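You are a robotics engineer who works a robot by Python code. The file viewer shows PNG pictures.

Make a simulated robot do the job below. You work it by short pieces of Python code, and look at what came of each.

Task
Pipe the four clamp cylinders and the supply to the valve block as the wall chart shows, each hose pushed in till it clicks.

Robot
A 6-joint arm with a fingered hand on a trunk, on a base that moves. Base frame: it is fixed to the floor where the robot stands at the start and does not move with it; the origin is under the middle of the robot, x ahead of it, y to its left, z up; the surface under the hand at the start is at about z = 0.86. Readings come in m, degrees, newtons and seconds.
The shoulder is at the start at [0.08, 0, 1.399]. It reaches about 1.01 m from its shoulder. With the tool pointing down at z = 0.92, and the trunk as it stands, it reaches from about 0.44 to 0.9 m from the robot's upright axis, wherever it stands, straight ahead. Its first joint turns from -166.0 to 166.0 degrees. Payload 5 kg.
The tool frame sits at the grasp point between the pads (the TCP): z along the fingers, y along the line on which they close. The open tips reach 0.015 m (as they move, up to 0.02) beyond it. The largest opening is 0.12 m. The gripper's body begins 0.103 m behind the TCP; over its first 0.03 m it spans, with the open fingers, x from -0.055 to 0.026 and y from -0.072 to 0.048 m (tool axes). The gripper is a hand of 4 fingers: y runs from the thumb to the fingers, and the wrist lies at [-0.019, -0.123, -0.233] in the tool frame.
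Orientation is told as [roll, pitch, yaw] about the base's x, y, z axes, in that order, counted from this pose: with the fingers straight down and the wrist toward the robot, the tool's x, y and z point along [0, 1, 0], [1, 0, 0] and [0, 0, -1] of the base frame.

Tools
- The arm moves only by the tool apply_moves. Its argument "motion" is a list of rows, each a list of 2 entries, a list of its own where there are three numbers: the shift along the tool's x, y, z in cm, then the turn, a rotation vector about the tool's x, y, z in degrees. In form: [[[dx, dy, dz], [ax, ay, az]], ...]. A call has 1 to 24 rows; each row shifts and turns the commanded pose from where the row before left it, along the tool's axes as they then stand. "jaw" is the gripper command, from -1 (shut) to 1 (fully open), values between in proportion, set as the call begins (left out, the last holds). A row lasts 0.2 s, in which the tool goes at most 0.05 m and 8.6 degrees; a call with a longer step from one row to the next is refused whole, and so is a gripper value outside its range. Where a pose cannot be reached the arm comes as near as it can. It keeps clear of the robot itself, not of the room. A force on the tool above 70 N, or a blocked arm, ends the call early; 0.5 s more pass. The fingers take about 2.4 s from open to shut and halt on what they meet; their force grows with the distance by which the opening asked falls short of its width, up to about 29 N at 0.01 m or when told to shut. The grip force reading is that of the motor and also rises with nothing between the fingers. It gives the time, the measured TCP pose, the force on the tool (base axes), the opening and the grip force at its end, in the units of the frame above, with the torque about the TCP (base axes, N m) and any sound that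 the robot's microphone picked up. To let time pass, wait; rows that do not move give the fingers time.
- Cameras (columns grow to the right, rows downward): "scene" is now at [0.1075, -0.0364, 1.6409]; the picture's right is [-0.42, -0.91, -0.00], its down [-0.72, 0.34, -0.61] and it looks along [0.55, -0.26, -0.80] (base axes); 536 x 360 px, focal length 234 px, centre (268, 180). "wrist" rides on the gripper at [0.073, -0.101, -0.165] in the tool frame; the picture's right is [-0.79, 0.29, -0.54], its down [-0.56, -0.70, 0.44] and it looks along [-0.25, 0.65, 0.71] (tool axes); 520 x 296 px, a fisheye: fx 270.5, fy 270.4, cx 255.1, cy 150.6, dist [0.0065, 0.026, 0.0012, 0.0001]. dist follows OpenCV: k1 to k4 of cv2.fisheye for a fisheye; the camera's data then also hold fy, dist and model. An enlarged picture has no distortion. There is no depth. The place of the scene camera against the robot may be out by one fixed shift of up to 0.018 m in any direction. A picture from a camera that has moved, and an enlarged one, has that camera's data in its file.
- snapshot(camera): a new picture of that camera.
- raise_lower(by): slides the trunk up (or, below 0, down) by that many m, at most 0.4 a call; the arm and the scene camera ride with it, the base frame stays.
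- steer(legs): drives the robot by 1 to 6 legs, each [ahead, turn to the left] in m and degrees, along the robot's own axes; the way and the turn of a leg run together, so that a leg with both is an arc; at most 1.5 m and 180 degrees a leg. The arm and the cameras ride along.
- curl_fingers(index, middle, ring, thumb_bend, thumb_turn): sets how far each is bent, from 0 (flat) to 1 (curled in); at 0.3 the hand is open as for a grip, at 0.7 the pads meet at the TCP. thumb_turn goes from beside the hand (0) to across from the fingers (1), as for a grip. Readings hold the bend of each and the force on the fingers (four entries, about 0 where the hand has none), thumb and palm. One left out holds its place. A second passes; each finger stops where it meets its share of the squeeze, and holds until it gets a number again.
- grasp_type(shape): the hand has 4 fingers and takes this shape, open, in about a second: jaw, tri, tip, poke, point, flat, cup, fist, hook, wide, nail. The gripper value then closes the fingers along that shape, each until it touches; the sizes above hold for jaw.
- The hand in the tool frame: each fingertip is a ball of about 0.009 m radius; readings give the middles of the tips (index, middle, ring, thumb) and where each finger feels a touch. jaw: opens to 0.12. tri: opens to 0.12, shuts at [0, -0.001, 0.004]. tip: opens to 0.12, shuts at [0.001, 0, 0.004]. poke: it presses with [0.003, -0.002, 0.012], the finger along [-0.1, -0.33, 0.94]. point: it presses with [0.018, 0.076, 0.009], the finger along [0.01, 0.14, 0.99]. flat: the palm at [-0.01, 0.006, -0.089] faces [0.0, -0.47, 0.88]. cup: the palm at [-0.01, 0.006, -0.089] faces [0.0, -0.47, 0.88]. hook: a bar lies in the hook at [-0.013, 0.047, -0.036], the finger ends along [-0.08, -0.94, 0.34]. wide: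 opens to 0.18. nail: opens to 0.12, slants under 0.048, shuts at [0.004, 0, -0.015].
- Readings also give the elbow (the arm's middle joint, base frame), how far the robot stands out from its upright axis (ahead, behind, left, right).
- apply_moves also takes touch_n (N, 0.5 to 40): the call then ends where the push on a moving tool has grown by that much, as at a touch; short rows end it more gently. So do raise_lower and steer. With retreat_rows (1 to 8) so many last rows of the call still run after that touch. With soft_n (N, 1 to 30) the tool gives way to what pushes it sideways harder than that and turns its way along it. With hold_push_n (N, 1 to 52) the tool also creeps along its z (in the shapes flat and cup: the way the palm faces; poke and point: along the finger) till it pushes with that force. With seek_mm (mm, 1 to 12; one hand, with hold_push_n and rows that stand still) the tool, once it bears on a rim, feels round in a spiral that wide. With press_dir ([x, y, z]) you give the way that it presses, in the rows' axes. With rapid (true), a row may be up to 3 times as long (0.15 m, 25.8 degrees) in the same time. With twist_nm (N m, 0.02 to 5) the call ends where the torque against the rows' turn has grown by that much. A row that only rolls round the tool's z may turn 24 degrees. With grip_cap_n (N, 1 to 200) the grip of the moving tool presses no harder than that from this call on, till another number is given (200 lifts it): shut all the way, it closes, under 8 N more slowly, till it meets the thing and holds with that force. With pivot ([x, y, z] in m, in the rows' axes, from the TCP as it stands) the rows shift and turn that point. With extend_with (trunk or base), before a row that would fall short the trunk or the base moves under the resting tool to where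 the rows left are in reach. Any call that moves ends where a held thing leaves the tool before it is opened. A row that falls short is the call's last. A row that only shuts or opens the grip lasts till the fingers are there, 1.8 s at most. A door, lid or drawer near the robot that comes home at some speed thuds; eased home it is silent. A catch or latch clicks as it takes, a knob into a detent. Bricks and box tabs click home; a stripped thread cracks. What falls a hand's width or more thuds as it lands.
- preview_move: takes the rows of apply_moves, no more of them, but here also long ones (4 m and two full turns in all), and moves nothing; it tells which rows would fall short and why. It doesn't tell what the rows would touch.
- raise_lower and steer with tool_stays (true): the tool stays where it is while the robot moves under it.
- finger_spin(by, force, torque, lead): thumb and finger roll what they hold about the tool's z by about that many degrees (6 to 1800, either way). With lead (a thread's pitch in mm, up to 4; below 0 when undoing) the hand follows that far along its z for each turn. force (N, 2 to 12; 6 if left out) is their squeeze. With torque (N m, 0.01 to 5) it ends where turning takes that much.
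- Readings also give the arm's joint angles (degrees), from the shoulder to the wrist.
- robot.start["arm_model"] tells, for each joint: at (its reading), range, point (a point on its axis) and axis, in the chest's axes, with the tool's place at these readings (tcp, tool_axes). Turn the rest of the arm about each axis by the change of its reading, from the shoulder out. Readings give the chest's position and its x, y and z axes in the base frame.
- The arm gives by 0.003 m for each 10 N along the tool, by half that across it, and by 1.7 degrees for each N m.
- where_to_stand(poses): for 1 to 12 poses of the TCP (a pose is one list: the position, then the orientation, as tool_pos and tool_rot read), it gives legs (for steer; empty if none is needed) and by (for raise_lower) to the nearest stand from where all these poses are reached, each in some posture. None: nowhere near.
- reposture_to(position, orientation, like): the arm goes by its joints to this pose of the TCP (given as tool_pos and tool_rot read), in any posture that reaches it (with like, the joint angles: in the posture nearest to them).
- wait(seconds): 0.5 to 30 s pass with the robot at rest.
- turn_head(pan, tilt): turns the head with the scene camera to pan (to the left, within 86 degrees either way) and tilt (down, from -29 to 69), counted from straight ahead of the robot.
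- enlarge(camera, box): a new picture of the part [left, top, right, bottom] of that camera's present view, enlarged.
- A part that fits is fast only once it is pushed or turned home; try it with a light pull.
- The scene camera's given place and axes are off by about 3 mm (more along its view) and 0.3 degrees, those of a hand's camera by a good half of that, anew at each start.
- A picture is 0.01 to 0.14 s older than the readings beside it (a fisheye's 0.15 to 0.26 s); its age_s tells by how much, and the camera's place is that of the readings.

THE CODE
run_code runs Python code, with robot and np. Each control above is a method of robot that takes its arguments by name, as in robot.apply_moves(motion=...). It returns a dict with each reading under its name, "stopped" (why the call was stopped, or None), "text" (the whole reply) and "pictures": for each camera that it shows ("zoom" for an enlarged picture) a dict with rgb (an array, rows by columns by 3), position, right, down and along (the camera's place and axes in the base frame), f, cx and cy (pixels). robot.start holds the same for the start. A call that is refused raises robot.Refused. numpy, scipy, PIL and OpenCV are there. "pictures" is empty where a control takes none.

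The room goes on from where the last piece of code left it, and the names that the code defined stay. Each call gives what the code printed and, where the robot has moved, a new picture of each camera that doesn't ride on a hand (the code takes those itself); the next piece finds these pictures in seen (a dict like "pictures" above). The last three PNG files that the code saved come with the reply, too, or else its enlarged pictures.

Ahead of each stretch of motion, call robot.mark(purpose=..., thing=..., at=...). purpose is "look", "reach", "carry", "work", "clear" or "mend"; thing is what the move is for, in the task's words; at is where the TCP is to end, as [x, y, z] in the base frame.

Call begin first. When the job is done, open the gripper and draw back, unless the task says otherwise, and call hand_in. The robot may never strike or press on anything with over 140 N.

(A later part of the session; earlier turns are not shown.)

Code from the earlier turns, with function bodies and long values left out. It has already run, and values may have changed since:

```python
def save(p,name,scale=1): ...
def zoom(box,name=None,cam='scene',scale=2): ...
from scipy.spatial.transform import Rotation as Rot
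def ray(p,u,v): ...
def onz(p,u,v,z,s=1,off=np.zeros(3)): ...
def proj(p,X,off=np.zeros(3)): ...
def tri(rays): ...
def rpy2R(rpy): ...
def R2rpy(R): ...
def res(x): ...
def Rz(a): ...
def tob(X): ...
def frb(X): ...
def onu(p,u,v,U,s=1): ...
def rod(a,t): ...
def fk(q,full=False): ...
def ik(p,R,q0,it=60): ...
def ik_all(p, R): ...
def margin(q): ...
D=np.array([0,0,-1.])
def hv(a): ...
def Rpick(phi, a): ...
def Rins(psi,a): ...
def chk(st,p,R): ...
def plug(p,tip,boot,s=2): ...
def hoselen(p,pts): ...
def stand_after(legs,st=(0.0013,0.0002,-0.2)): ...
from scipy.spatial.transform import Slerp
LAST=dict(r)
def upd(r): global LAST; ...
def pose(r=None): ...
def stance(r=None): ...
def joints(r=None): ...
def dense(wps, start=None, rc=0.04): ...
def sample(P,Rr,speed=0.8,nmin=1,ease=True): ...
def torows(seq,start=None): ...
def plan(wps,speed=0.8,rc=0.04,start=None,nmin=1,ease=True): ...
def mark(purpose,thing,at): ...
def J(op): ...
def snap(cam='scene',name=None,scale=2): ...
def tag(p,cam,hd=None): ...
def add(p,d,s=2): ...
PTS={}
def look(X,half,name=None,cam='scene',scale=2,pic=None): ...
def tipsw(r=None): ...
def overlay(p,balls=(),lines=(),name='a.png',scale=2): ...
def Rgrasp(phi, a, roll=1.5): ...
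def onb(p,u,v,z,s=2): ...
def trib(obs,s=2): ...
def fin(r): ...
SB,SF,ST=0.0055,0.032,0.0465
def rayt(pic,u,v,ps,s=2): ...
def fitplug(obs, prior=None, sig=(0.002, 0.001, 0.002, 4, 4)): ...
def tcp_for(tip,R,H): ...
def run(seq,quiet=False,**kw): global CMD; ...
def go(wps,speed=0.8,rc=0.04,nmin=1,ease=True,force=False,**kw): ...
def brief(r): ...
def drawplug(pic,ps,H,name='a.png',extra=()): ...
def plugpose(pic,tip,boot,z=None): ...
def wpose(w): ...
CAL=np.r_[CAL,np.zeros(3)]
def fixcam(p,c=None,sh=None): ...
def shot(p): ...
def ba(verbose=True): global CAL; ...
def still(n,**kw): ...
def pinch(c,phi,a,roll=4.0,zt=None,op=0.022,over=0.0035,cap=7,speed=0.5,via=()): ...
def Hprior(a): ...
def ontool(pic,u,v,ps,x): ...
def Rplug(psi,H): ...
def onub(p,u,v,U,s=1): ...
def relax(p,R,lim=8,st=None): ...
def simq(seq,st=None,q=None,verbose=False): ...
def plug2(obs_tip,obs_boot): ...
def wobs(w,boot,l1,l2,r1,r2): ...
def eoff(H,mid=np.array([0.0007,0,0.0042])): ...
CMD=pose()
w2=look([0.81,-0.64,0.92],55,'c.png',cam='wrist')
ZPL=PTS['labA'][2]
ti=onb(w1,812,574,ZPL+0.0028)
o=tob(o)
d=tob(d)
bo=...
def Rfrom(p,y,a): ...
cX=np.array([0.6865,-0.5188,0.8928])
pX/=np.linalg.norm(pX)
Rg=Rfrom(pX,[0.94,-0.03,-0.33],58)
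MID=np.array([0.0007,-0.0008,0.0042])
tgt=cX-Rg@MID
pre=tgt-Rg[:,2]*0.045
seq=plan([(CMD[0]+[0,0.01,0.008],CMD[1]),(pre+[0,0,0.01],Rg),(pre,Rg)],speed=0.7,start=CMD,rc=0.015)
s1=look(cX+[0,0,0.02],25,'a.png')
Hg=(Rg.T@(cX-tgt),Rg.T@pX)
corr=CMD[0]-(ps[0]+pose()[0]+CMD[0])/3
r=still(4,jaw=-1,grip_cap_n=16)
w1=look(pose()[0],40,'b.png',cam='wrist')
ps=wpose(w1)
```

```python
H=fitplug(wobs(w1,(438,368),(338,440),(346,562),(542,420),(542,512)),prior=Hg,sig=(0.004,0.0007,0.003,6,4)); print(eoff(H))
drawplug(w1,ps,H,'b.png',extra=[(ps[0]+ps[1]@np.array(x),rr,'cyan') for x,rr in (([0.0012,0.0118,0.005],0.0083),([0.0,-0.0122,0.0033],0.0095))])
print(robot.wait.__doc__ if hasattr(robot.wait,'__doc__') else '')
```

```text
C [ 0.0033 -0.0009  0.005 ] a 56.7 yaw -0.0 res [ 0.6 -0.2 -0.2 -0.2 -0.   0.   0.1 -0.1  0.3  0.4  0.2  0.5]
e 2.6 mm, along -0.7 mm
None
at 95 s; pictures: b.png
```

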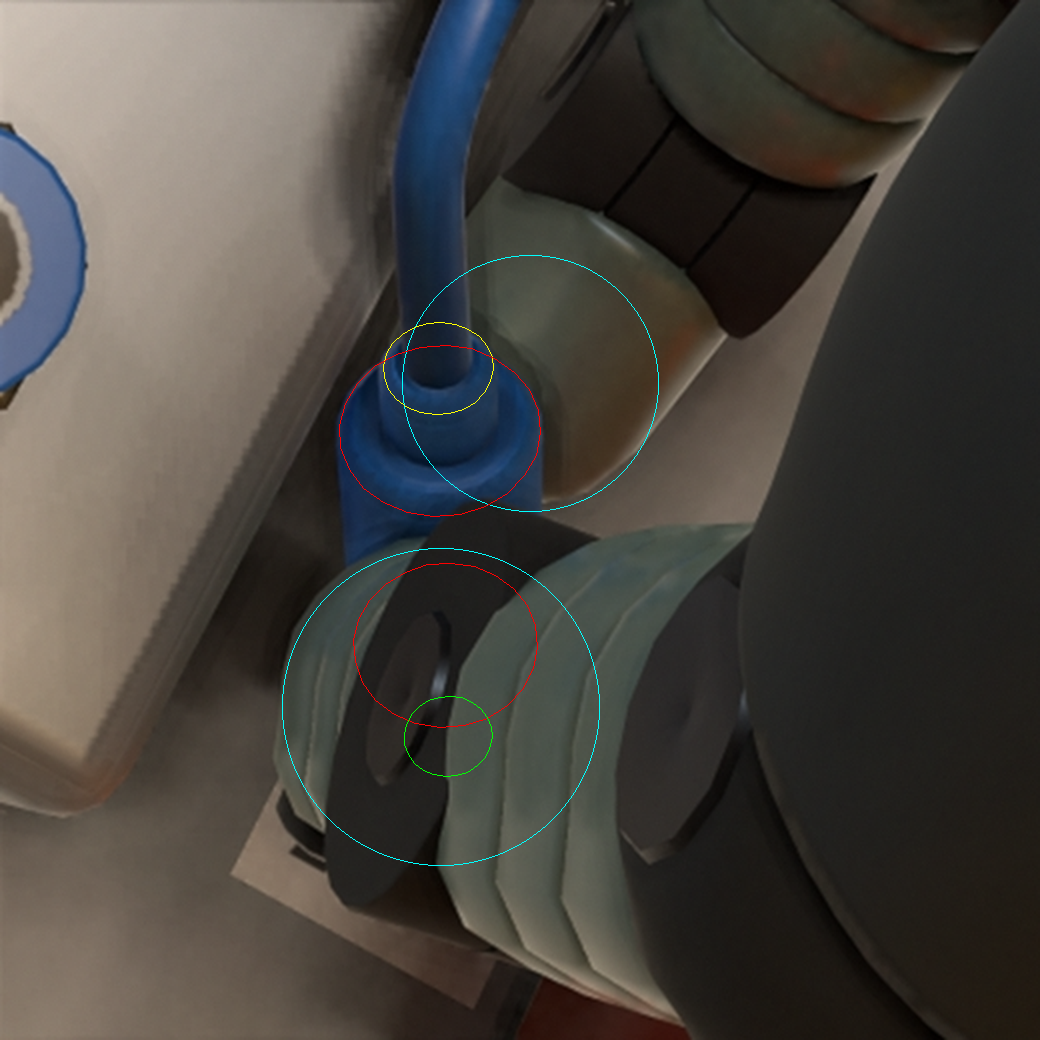

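```python
r=still(2,jaw=J(0.019)); fin(r)
e_t=np.cross([0,1,0],H[1])
r=go([(CMD[0]+CMD[1]@e_t*0.003,CMD[1])],nmin=2,ease=False); fin(r)
w1=look(pose()[0],40,'b.png',cam='wrist')
ps=wpose(w1); drawplug(w1,ps,Hg,'b.png')
```

```text
tips [0.001, 0.0186, 0.0055] [-0.0002, -0.0192, 0.0029] ff [0.0, 0.1, 0.0, 0.0, 0.1, 0.0] touch None open 0.0206 grip 0.1 F [-0.   0.   0.1] z 0.887 0.9017 t 96.6 None []
t 97.3 p [ 0.6892 -0.5171  0.8963] F [ 0.1 -0.4  1. ] grip 0.1 q [-76.8  24.7  90.8   2.4 -97.6 -11.3] stop: None []
  err mm [ 0.1 -0.8  1.5] deg 0.28
  tips [0.002, 0.0179, 0.0042] [-0.0002, -0.0192, 0.0029] ff [0.1, 0.1, 0.0, 0.1, 0.0, 0.1] touch None open 0.02 grip 0.1 F [ 0.1 -0.4  1. ] z 0.8865 0.8998 t 97.3 None []
at 97 s; pictures: scene, b.png
```

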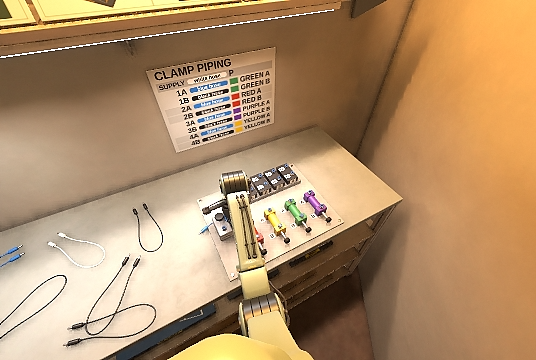

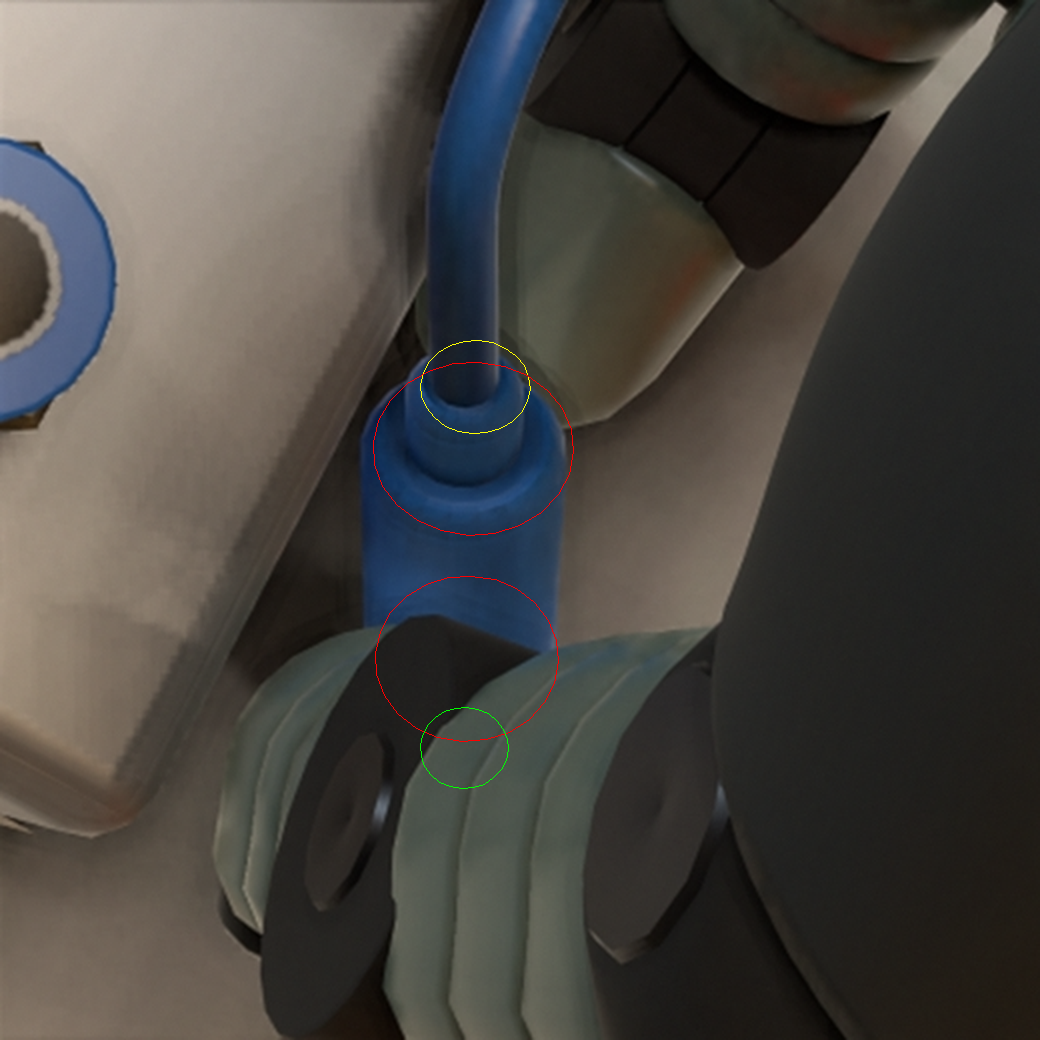

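```python
r=run([(CMD[0]+CMD[1]@e_t*0.0008,CMD[1])]*5,quiet=True,jaw=-1,grip_cap_n=16); fin(r)
w1=look(pose()[0],40,'b.png',cam='wrist')
ps=wpose(w1); drawplug(w1,ps,Hg,'b.png')
```

```text
tips [0.0039, 0.0112, 0.005] [-0.0005, -0.0144, 0.0027] ff [16.4, 0.0, 0.0, 0.0, 14.6, 0.0] touch [[0.003, 0.005, 0.0038], None, None, [0.0007, -0.0057, 0.0025]] open 0.0085 grip 15.8 F [ 0.3 -1.7  0.1] z 0.8859 0.8965 t 99.2 None []
at 99 s; pictures: scene, b.png
```

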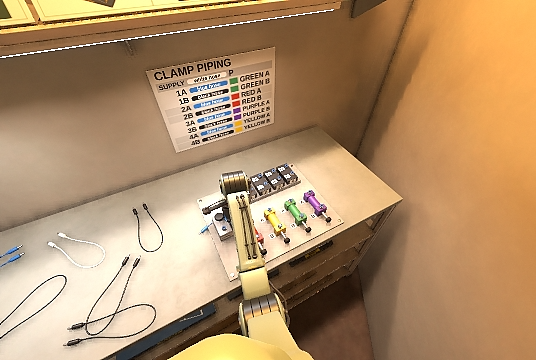

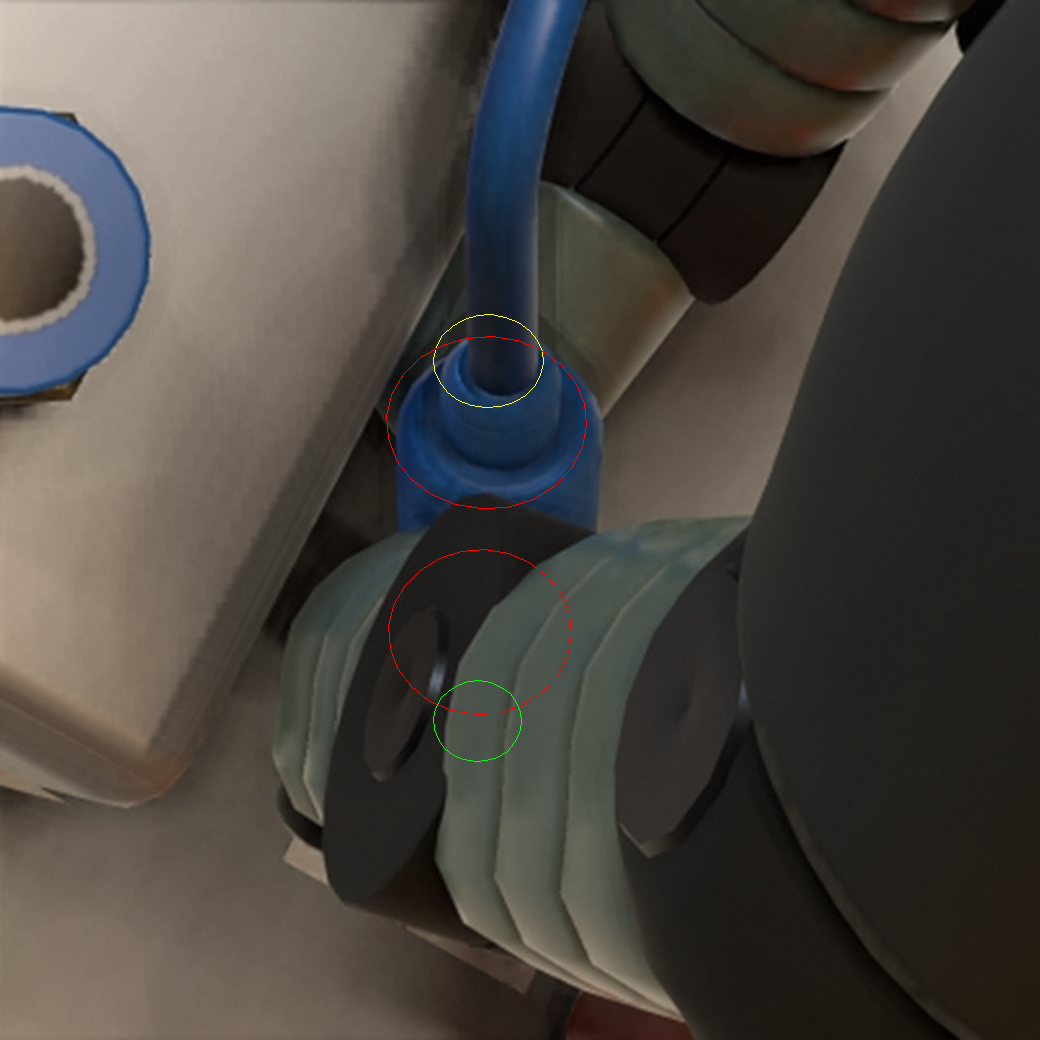

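```python
H=fitplug(wobs(w1,(502,375),(397,430),(399,527),(602,435),(597,525)),prior=Hg,sig=(0.004,0.0007,0.003,6,4)); print(eoff(H))
p0,R0_=CMD
def upright(R,H):
    p=R@H[1]; ax=np.cross(p,D); return Rot.from_rotvec(ax/max(np.linalg.norm(ax),1e-9)*np.arccos(min(1,p@D))).as_matrix()@R
def heading(R,H):
    e=R@np.cross([0,1,0],H[1]); return np.degrees(np.arctan2(e[1],e[0]))
Ri=upright(R0_,H); print(heading(Ri,H))
Rm=Slerp([0,1],Rot.from_matrix([R0_,Ri]))
hov=tcp_for(PTS['rA']+[0,0,0.012],Ri,H)
wps=[(p0+[0,-0.002,0.035],Rm(0.3).as_matrix()),(np.array([p0[0]-0.003,p0[1]-0.012,hov[2]+0.004]),Rm(0.75).as_matrix()),(hov,Ri)]
seq=plan(wps,speed=0.5,start=CMD,rc=0.012); s=simq(seq); print(s)
mark('carry','blue hose to RED A',hov)
r=run(seq,grip_cap_n=12); fin(r)
w1=look(pose()[0],40,'b.png',cam='wrist'); ps=wpose(w1); drawplug(w1,ps,H,'b.png')
s1=look(PTS['rA']+[0,0,0.02],22,'a.png')
```

```text
C [-0.0003 -0.001   0.004 ] a 57.9 yaw 0.9 res [-0.2 -0.3  0.1 -0.   0.2 -0.  -0.1  0.   0.5  0.5  0.3  0.6]
e -1.0 mm, along 0.3 mm
94.3520075523333
{'n': 11, 'margin': 15.3, 'err': 0.0, 'step': 4.9, 'elbowz': 1.09, 'wristz': 1.184, 'wall': 0.464, 'q': array([-54.6,  24.9,  89.7,  45.2, -96.9, -15.6])}
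t 101.9 p [ 0.6755 -0.5695  0.964 ] F [-0.5 -0.2 -0.4] grip 11.9 q [-54.4  24.8  89.9  45.3 -96.9 -15.4] stop: None []
  err mm [-0.3 -0.5  1.1] deg 0.31
  tips [0.0027, 0.0117, 0.005] [0.0005, -0.0142, 0.0032] ff [10.8, 0.0, 0.0, 0.1, 10.5, 0.1] touch [[0.0019, 0.0061, 0.0043], None, None, [0.0011, -0.0062, 0.0044]] open 0.0072 grip 11.9 F [-0.5 -0.2 -0.4] z 0.961 0.9617 t 101.9 None []
at 102 s; pictures: scene, b.png, a.png
```

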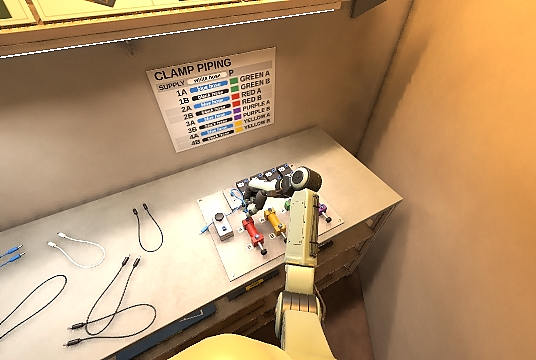

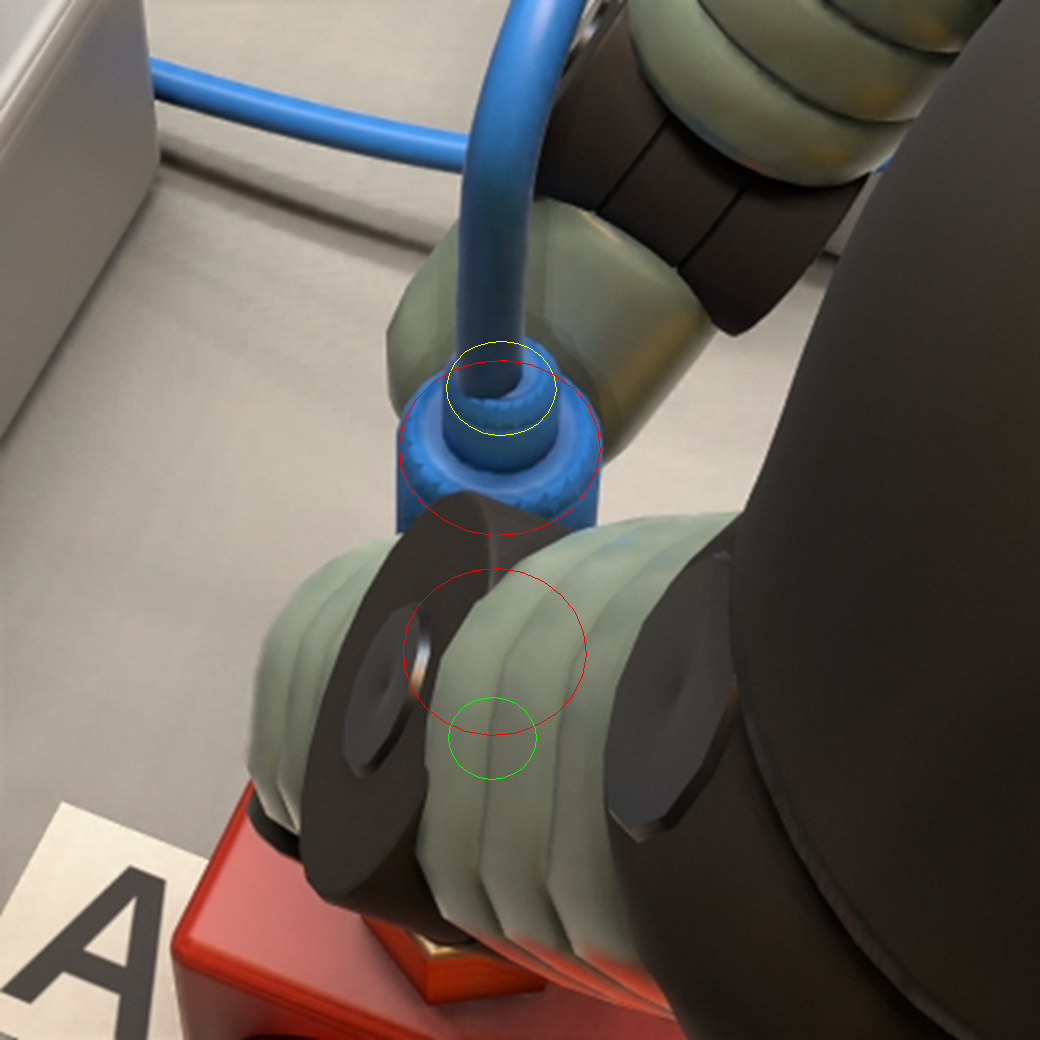

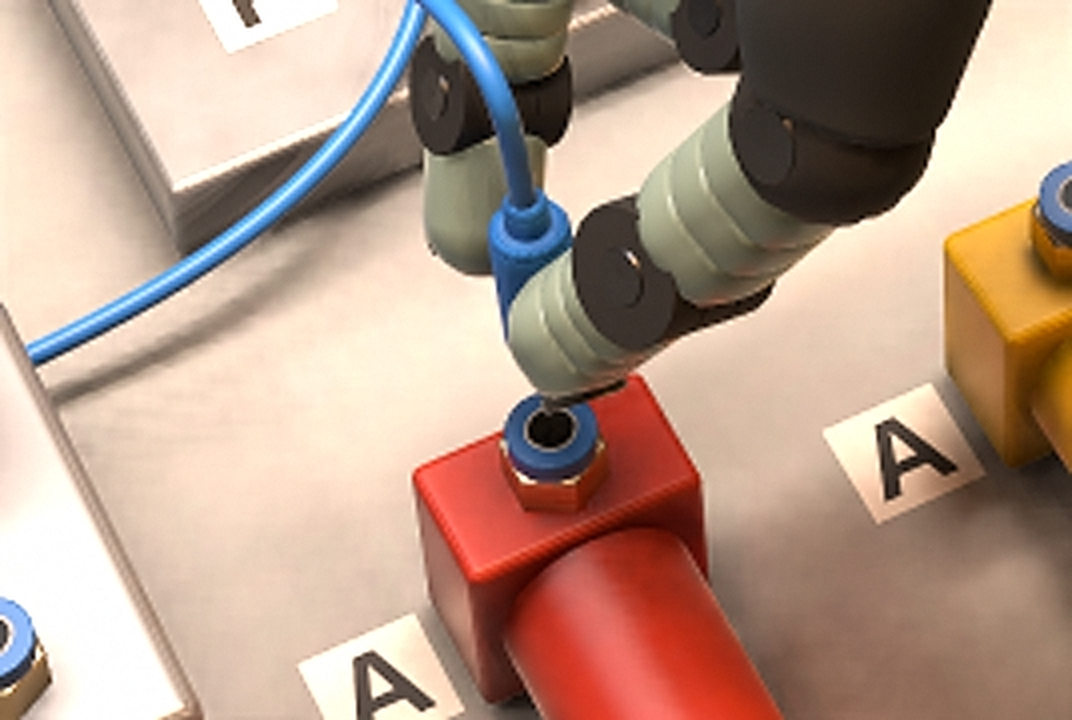

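```python
add(s1,{'rA':(549,429)})
def vline(pic,port,hs=(0,0.012,0.0585)):
    return [np.round(proj(fixcam(pic),frb(port+[0,0,h]))*2,1) for h in hs]
print(vline(s1,PTS['rA']))
H=fitplug(wobs(w1,(500,378),(398,440),(398,530),(602,445),(597,525)),prior=H,sig=(0.002,0.0007,0.002,4,3)); print(eoff(H))
def tipw(ps,H): return ps[0]+ps[1]@(H[0]+H[1]*(ST-0.018))
for nm,ps_ in (('wrist',wpose(w1)),('tool',pose()),('cmd',CMD)):
    t=tipw(ps_,H); print(nm,(t-PTS['rA'])*1000, ps_[1]@H[1], proj(fixcam(s1),frb(t))*2, proj(fixcam(s1),frb(t-ps_[1]@H[1]*ST))*2)
```

```text
[array([551.2, 428.3]), array([546.3, 384.6]), array([526.2, 206.1])]
C [ 0.0001 -0.001   0.0033] a 57.7 yaw 0.3 res [ 0.  -0.  -0.4 -0.1 -0.2  0.   0.2 -0.1  0.1  0.5  0.4  0.4]
e -1.0 mm, along -0.4 mm
wrist [-0.984  -0.9642 13.9236] [-0.0075 -0.0012 -1.    ] [553.9055 379.7048] [532.742  199.1436]
tool [-0.5208 -0.6875 13.8508] [-0.0074 -0.0066 -1.    ] [551.0124 378.4544] [528.1902 198.5725]
cmd [-0.263  -0.1243 12.7284] [-0.0091 -0.0051 -0.9999] [547.4215 382.8189] [524.686 202.729]
at 102 s; pictures: none, as the robot has not moved
```

```python
mark('work','blue hose into RED A',CMD[0]+[0,0,-0.027])
def depth(port,H): return (port[2]-tipw(pose(),H)[2])*1000
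r=go([(CMD[0]+[0.0003,0.0002,-0.029],CMD[1])],nmin=10,ease=False,touch_n=4); fin(r); print('depth',depth(PTS['rA'],H))
w1=look(pose()[0],40,'b.png',cam='wrist'); ps=wpose(w1); drawplug(w1,ps,H,'b.png')
s1=look(PTS['rA']+[0,0,0.02],22,'a.png')
```

```text
t 104.0 p [ 0.6771 -0.5675  0.9446] F [ 0.2 -0.7 -1.1] grip 11.7 q [-54.6  24.2  87.7  44.9 -94.7 -17.3] stop: stopped in row 8: the force on the tool changed by as much as was asked; the commanded pose now lies on the row's line, as far along as the tool got []
  err mm [ 0.9  1.2 10.7] deg 0.31
  tips [0.0027, 0.0117, 0.005] [-0.0001, -0.0145, 0.0033] ff [10.8, 0.0, 0.0, 0.0, 10.7, 0.0] touch [[0.0012, 0.0062, 0.0042], None, None, [-0.0005, -0.0059, 0.0026]] open 0.0081 grip 11.7 F [ 0.2 -0.7 -1.1] z 0.9416 0.942 t 104.0 stopped in row 8: the force on the tool changed by as much as was asked; the commanded pose now lies on the row's line, as far along as the tool got []
depth 5.549197166222153
at 104 s; pictures: scene, b.png, a.png
```

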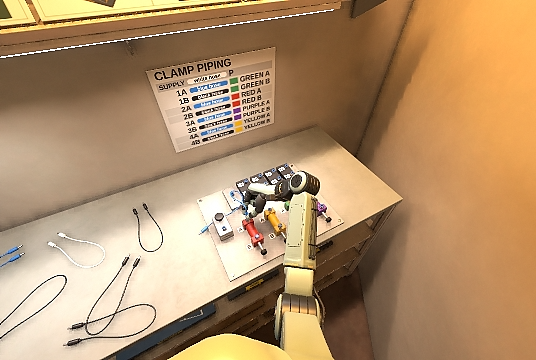

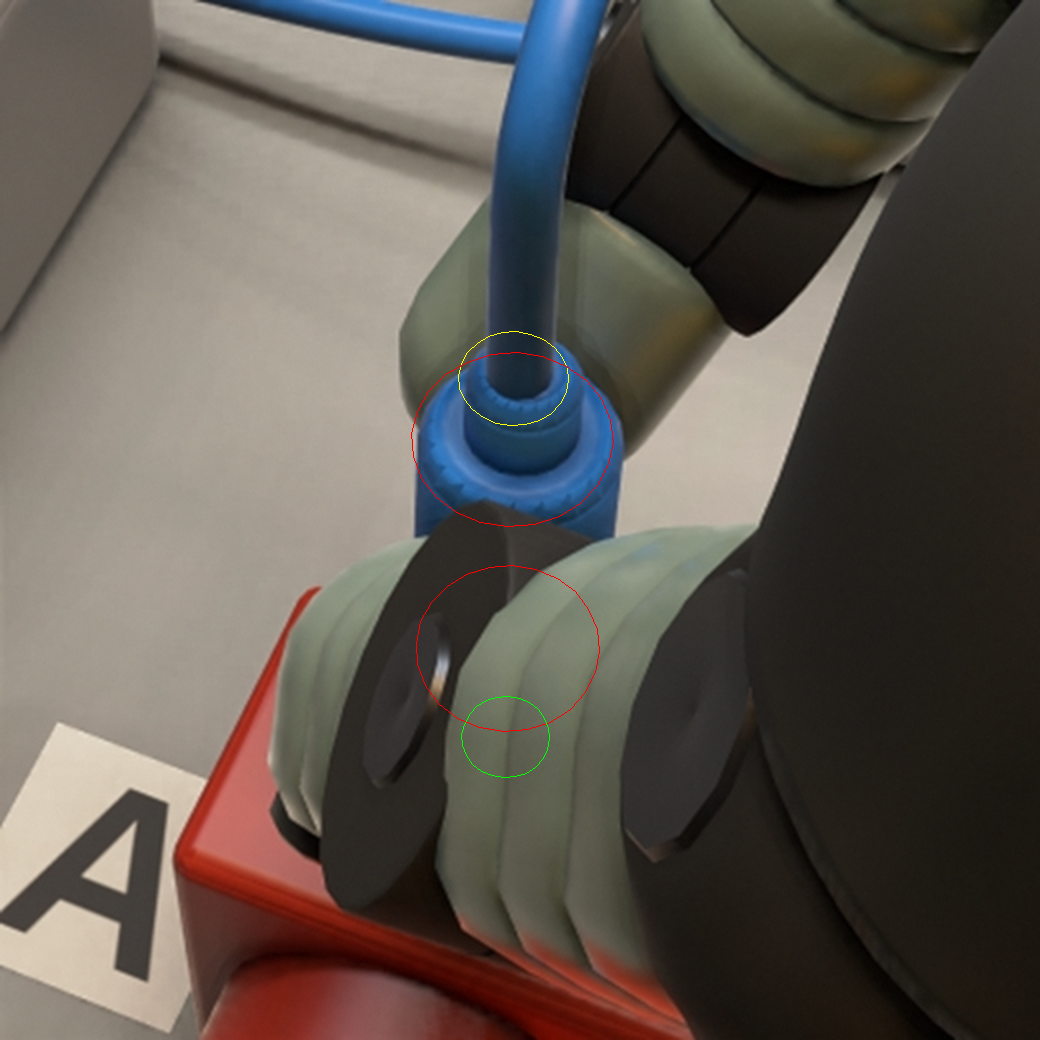

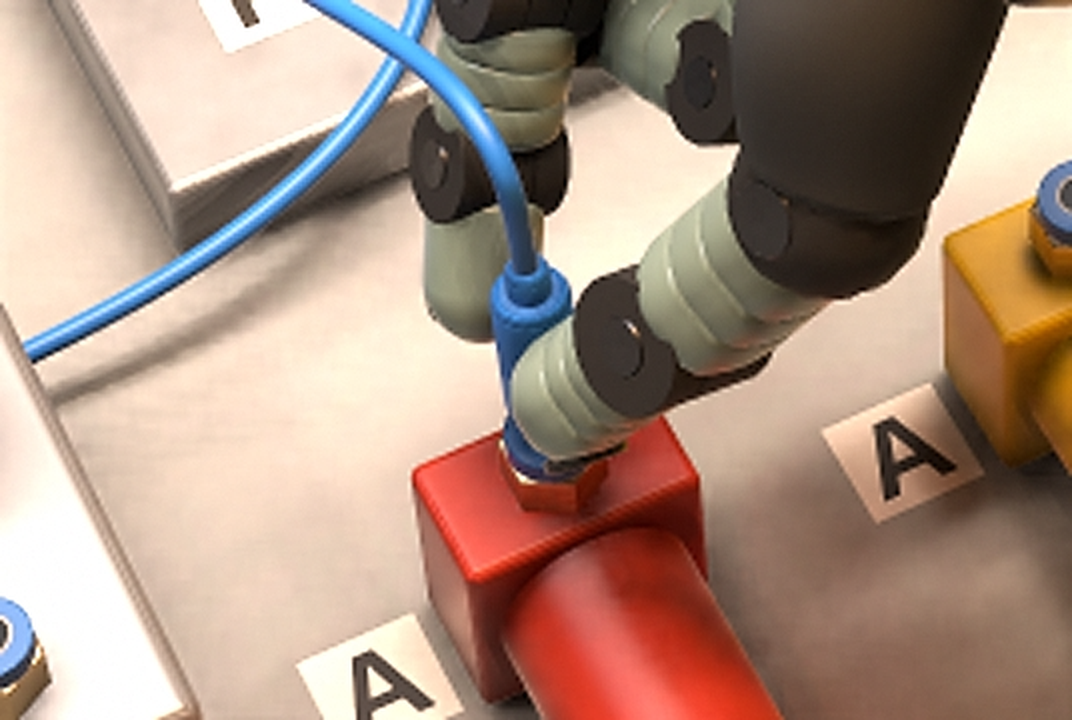

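```python
r=go([(CMD[0]+[0,0,-0.013],CMD[1])],nmin=6,ease=False,touch_n=14); fin(r); print('depth',depth(PTS['rA'],H)); print(r['text'])
w1=look(pose()[0],40,'b.png',cam='wrist'); ps=wpose(w1); drawplug(w1,ps,H,'b.png')
s1=look(PTS['rA']+[0,0,0.02],22,'a.png')
```

```text
t 105.6 p [ 0.677  -0.5687  0.9396] F [ 0.5 -0.7 12. ] grip 11.7 q [-54.5  23.9  87.   45.1 -93.9 -18.3] stop: None []
  err mm [-0.1 -1.1  8. ] deg 0.45
  tips [0.0017, 0.011, 0.0053] [0.0007, -0.0136, 0.0035] ff [13.1, 0.1, 0.1, 0.0, 13.0, 0.0] touch [[0.0019, 0.0051, 0.0044], None, None, [0.0013, -0.0073, 0.0029]] open 0.0089 grip 11.7 F [ 0.5 -0.7 12. ] z 0.9359 0.9371 t 105.6 None []
depth 10.551263651329744
time_s: 105.6
tool_pos: [0.4041, -0.7864, 0.9396]
tool_rot: [32.2, 0.4, -18.7]
ft_force: [0.2, -0.8, 12.0]
wrist_torque: [0.05, 0.02, -0.01]
opening: 0.0089
gripper_force: 11.7
shape: tip
bend: [0.68, 1.0, 1.0, 0.67, 1.0]
finger forces: [13.1, 0.1, 0.1, 0.0, 13.0, 0.0]
fingertips: [[0.0017, 0.011, 0.0053], [-0.0102, -0.0016, -0.0697], [-0.0336, -0.0052, -0.0779], [0.0007, -0.0136, 0.0035]]
touch: [[0.0019, 0.0051, 0.0044], -, -, [0.0013, -0.0073, 0.0029]]
joint angles: [-54.5, 23.9, 0.0, 87.0, 45.1, -93.9, -18.3]
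elbow: [0.0723, -0.5974, 1.0432]
joints allow a turn about the tool's z of: [80.0, -70.0]
trunk travel left (down, up): [-0.678, 0.162]
robot x, y, heading: [-0.0065, -0.3527, -112.9]
stands out: [0.454, 0.296, 0.6, 0.338]
chest position: [-0.003, -0.3533, 1.3988]
chest axes: [[-0.3889, -0.9213, 0.0004], [0.9213, -0.3889, 0.0009], [-0.0006, 0.0008, 1.0]]
head pan, tilt: [62.0, 47.0]
at 106 s; pictures: scene, b.png, a.png
```

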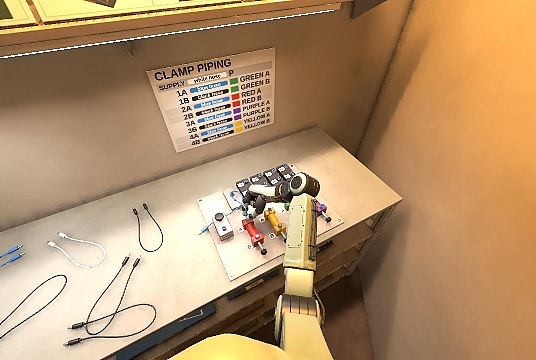

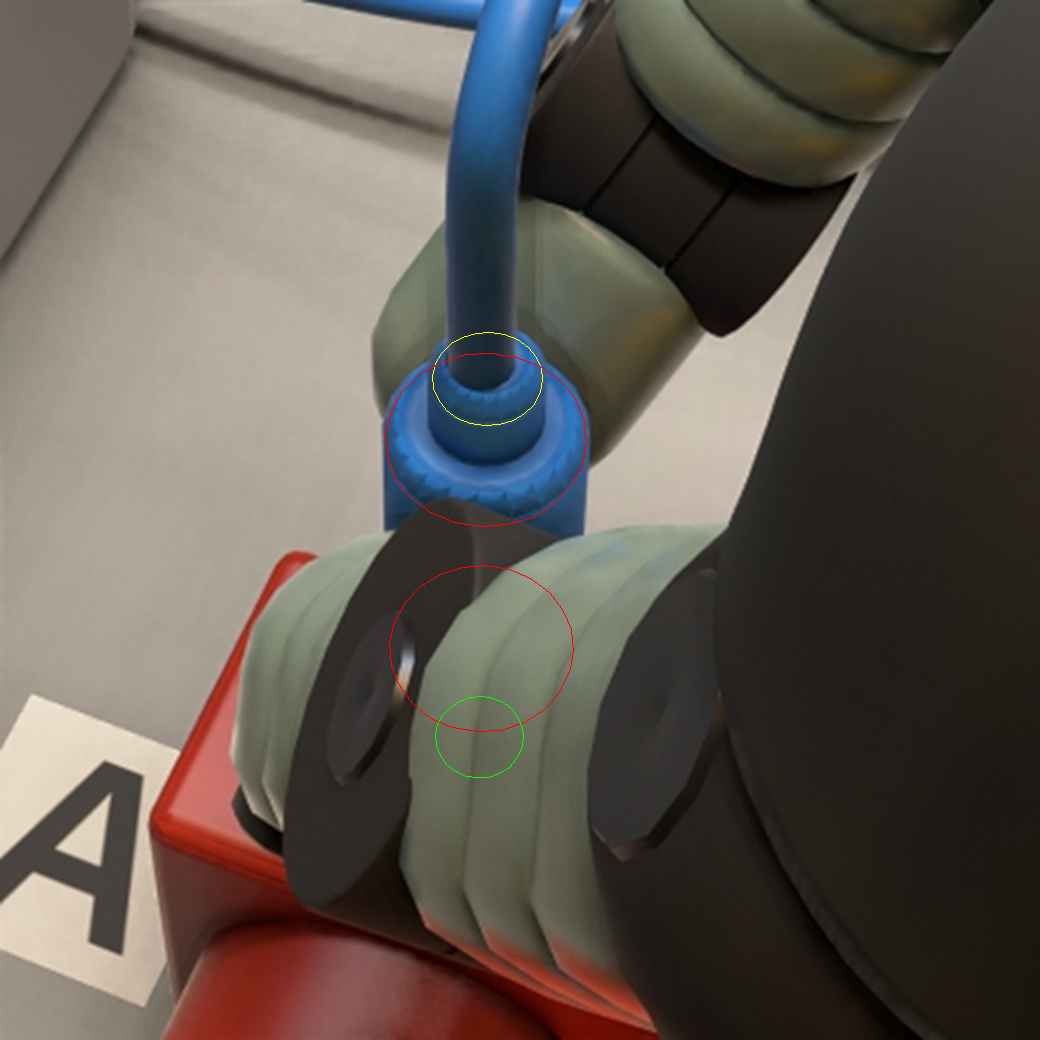

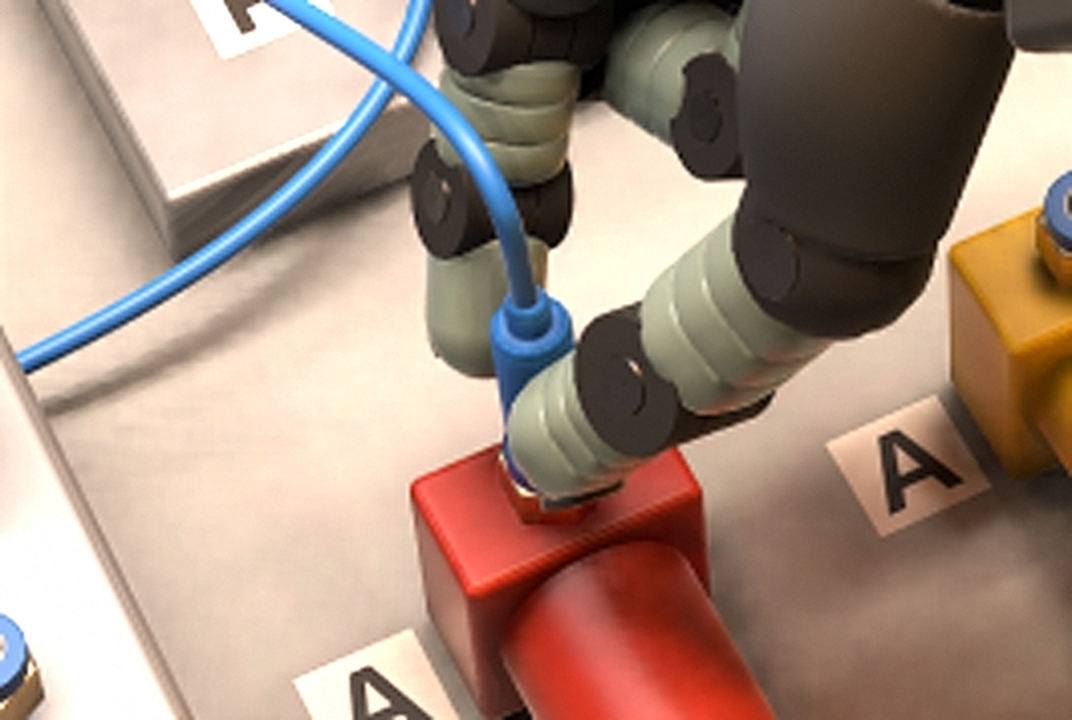

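```python
r=go([(CMD[0]+[0,0,-0.006],CMD[1])],nmin=3,ease=False,grip_cap_n=15); fin(r); print('depth',depth(PTS['rA'],H),r.get('heard'))
w1=look(pose()[0],40,'b.png',cam='wrist'); ps=wpose(w1); drawplug(w1,ps,H,'b.png')
s1=look(PTS['rA']+[0,0,0.02],22,'a.png')
```

```text
t 106.4 p [ 0.6769 -0.5679  0.934 ] F [-2.4  1.7 14.3] grip 15.0 q [-54.5  23.8  86.1  45.1 -93.3 -18.9] stop: None [('heard', 'snap')]
  err mm [-0.2 -0.4  8.4] deg 0.54
  tips [0.0011, 0.0106, 0.0039] [0.0007, -0.0136, 0.0035] ff [15.5, 0.1, 0.0, 0.1, 17.7, 0.0] touch [[0.0017, 0.0045, 0.0039], None, None, [0.0002, -0.0064, 0.0026]] open 0.0092 grip 15.0 F [-2.4  1.7 14.3] z 0.9312 0.9315 t 106.4 None [('heard', 'snap')]
depth 16.15306315720355 snap
at 106 s; pictures: scene, b.png, a.png
```

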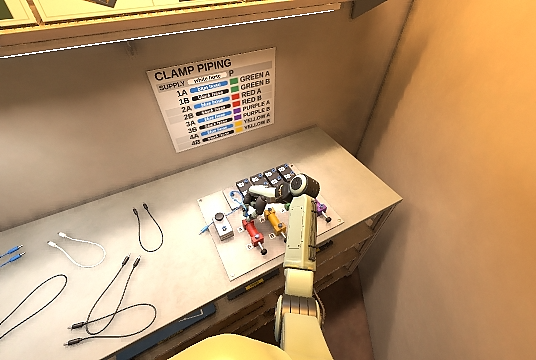

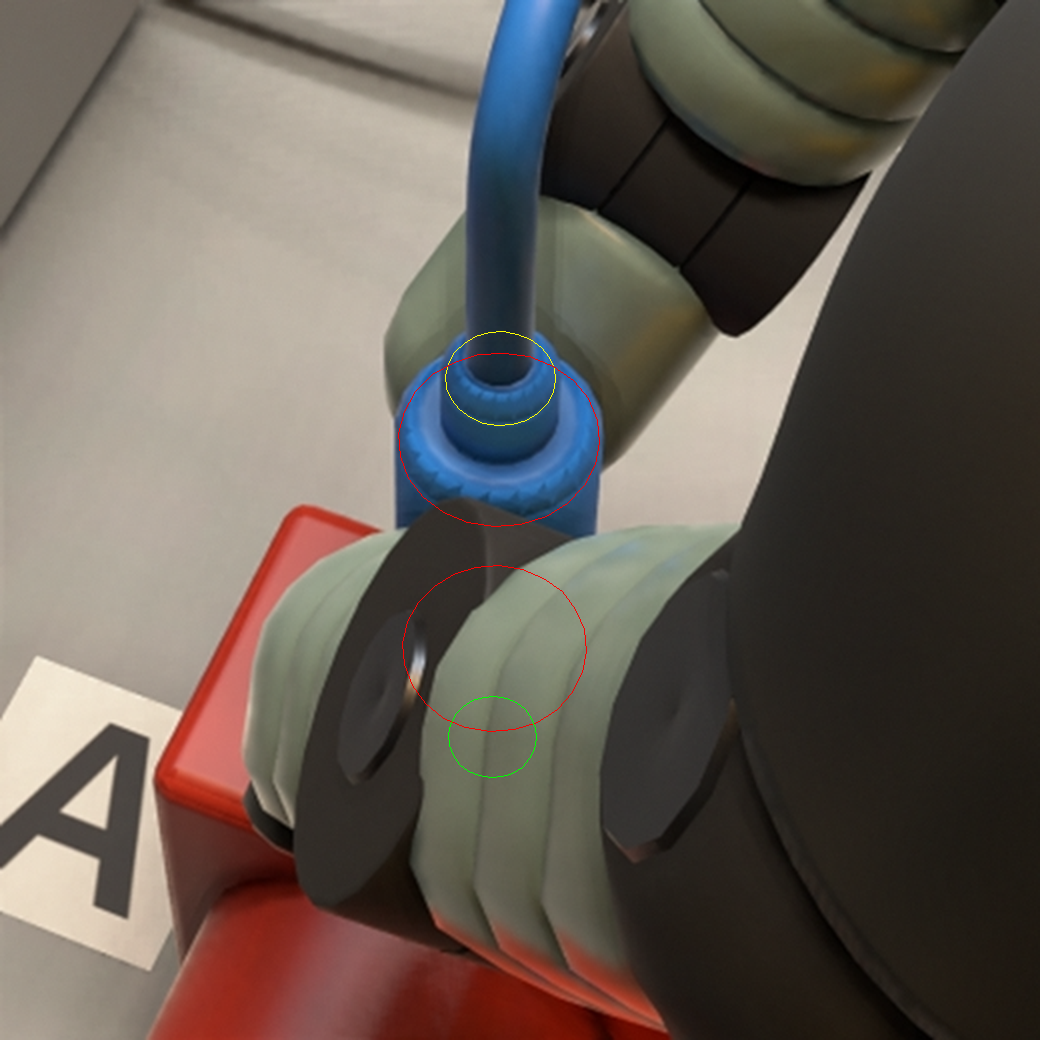

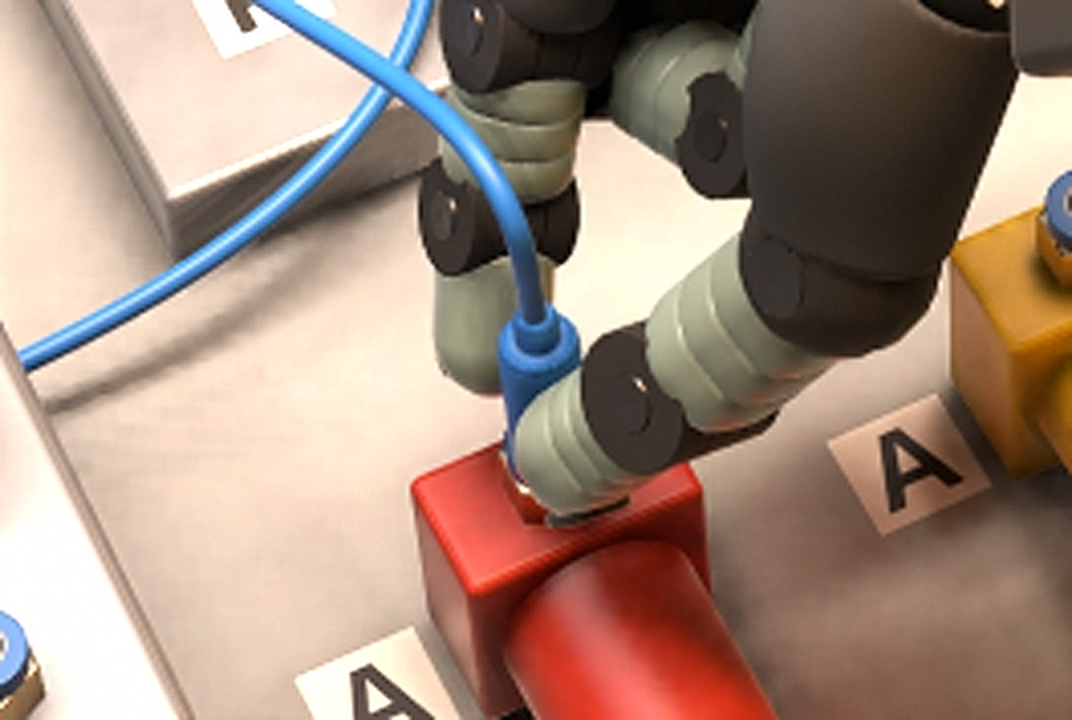

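```python
z0=pose()[0][2]
r=go([(np.r_[pose()[0][:2],z0+0.006],CMD[1])],nmin=3,ease=False); r=still(2); fin(r); print('depth',depth(PTS['rA'],H),r.get('heard'))
```

```text
t 107.3 p [ 0.6756 -0.5682  0.9378] F [-0.4  0.8 -8.3] grip 15.1 q [-54.5  23.7  87.3  44.9 -94.3 -17.9] stop: None []
  err mm [-1.3 -0.2 -2.2] deg 0.22
  tips [0.0012, 0.0113, 0.0048] [-0.0022, -0.0135, 0.0021] ff [11.2, 0.0, 0.0, 0.0, 12.2, 0.1] touch [[0.0003, 0.0047, 0.0038], None, None, [-0.001, -0.0061, 0.0032]] open 0.0079 grip 15.2 F [-1.2  1.9 -8.3] z 0.9347 0.9356 t 107.7 None []
depth 11.843926983267528 None
at 108 s; pictures: scene
```

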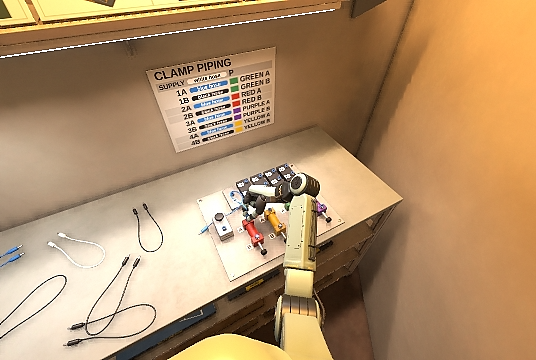

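```python
p0,R0_=CMD
mark('clear','blue hose',p0+[0,-0.035,0.07])
r=run([(p0+[0,0,-0.003],R0_)]*2,quiet=True,jaw=J(0.03)); fin(r)
r=go([(p0+[0,-0.035,0.07],R0_)],speed=0.7); fin(r)
s1=look([0.73,-0.5,0.92],45,'a.png'); w1=look(PTS['rA']+[0.02,0.06,0],90,'b.png',cam='wrist')
```

```text
tips [0.0022, 0.0138, 0.005] [-0.0005, -0.0172, 0.0028] ff [0.0, 0.0, 0.0, 0.0, 0.0, 0.1] touch None open 0.0125 grip 0.2 F [ 0.1 -0.3  0.7] z 0.9361 0.9369 t 108.6 None []
t 109.9 p [ 0.675  -0.6028  1.0116] F [ 0.2 -0.6 -0.6] grip 0.1 q [ -51.5   30.2   89.3   46.9 -102.2  -14.2] stop: None []
  err mm [-2.   0.1  1.6] deg 0.30
  tips [0.0009, 0.0243, 0.0055] [-0.0012, -0.0255, 0.0031] ff [0.0, 0.1, 0.1, 0.0, 0.1, 0.0] touch None open 0.0313 grip 0.1 F [ 0.2 -0.6 -0.6] z 1.0071 1.0087 t 109.9 None []
at 110 s; pictures: scene, a.png, b.png
```

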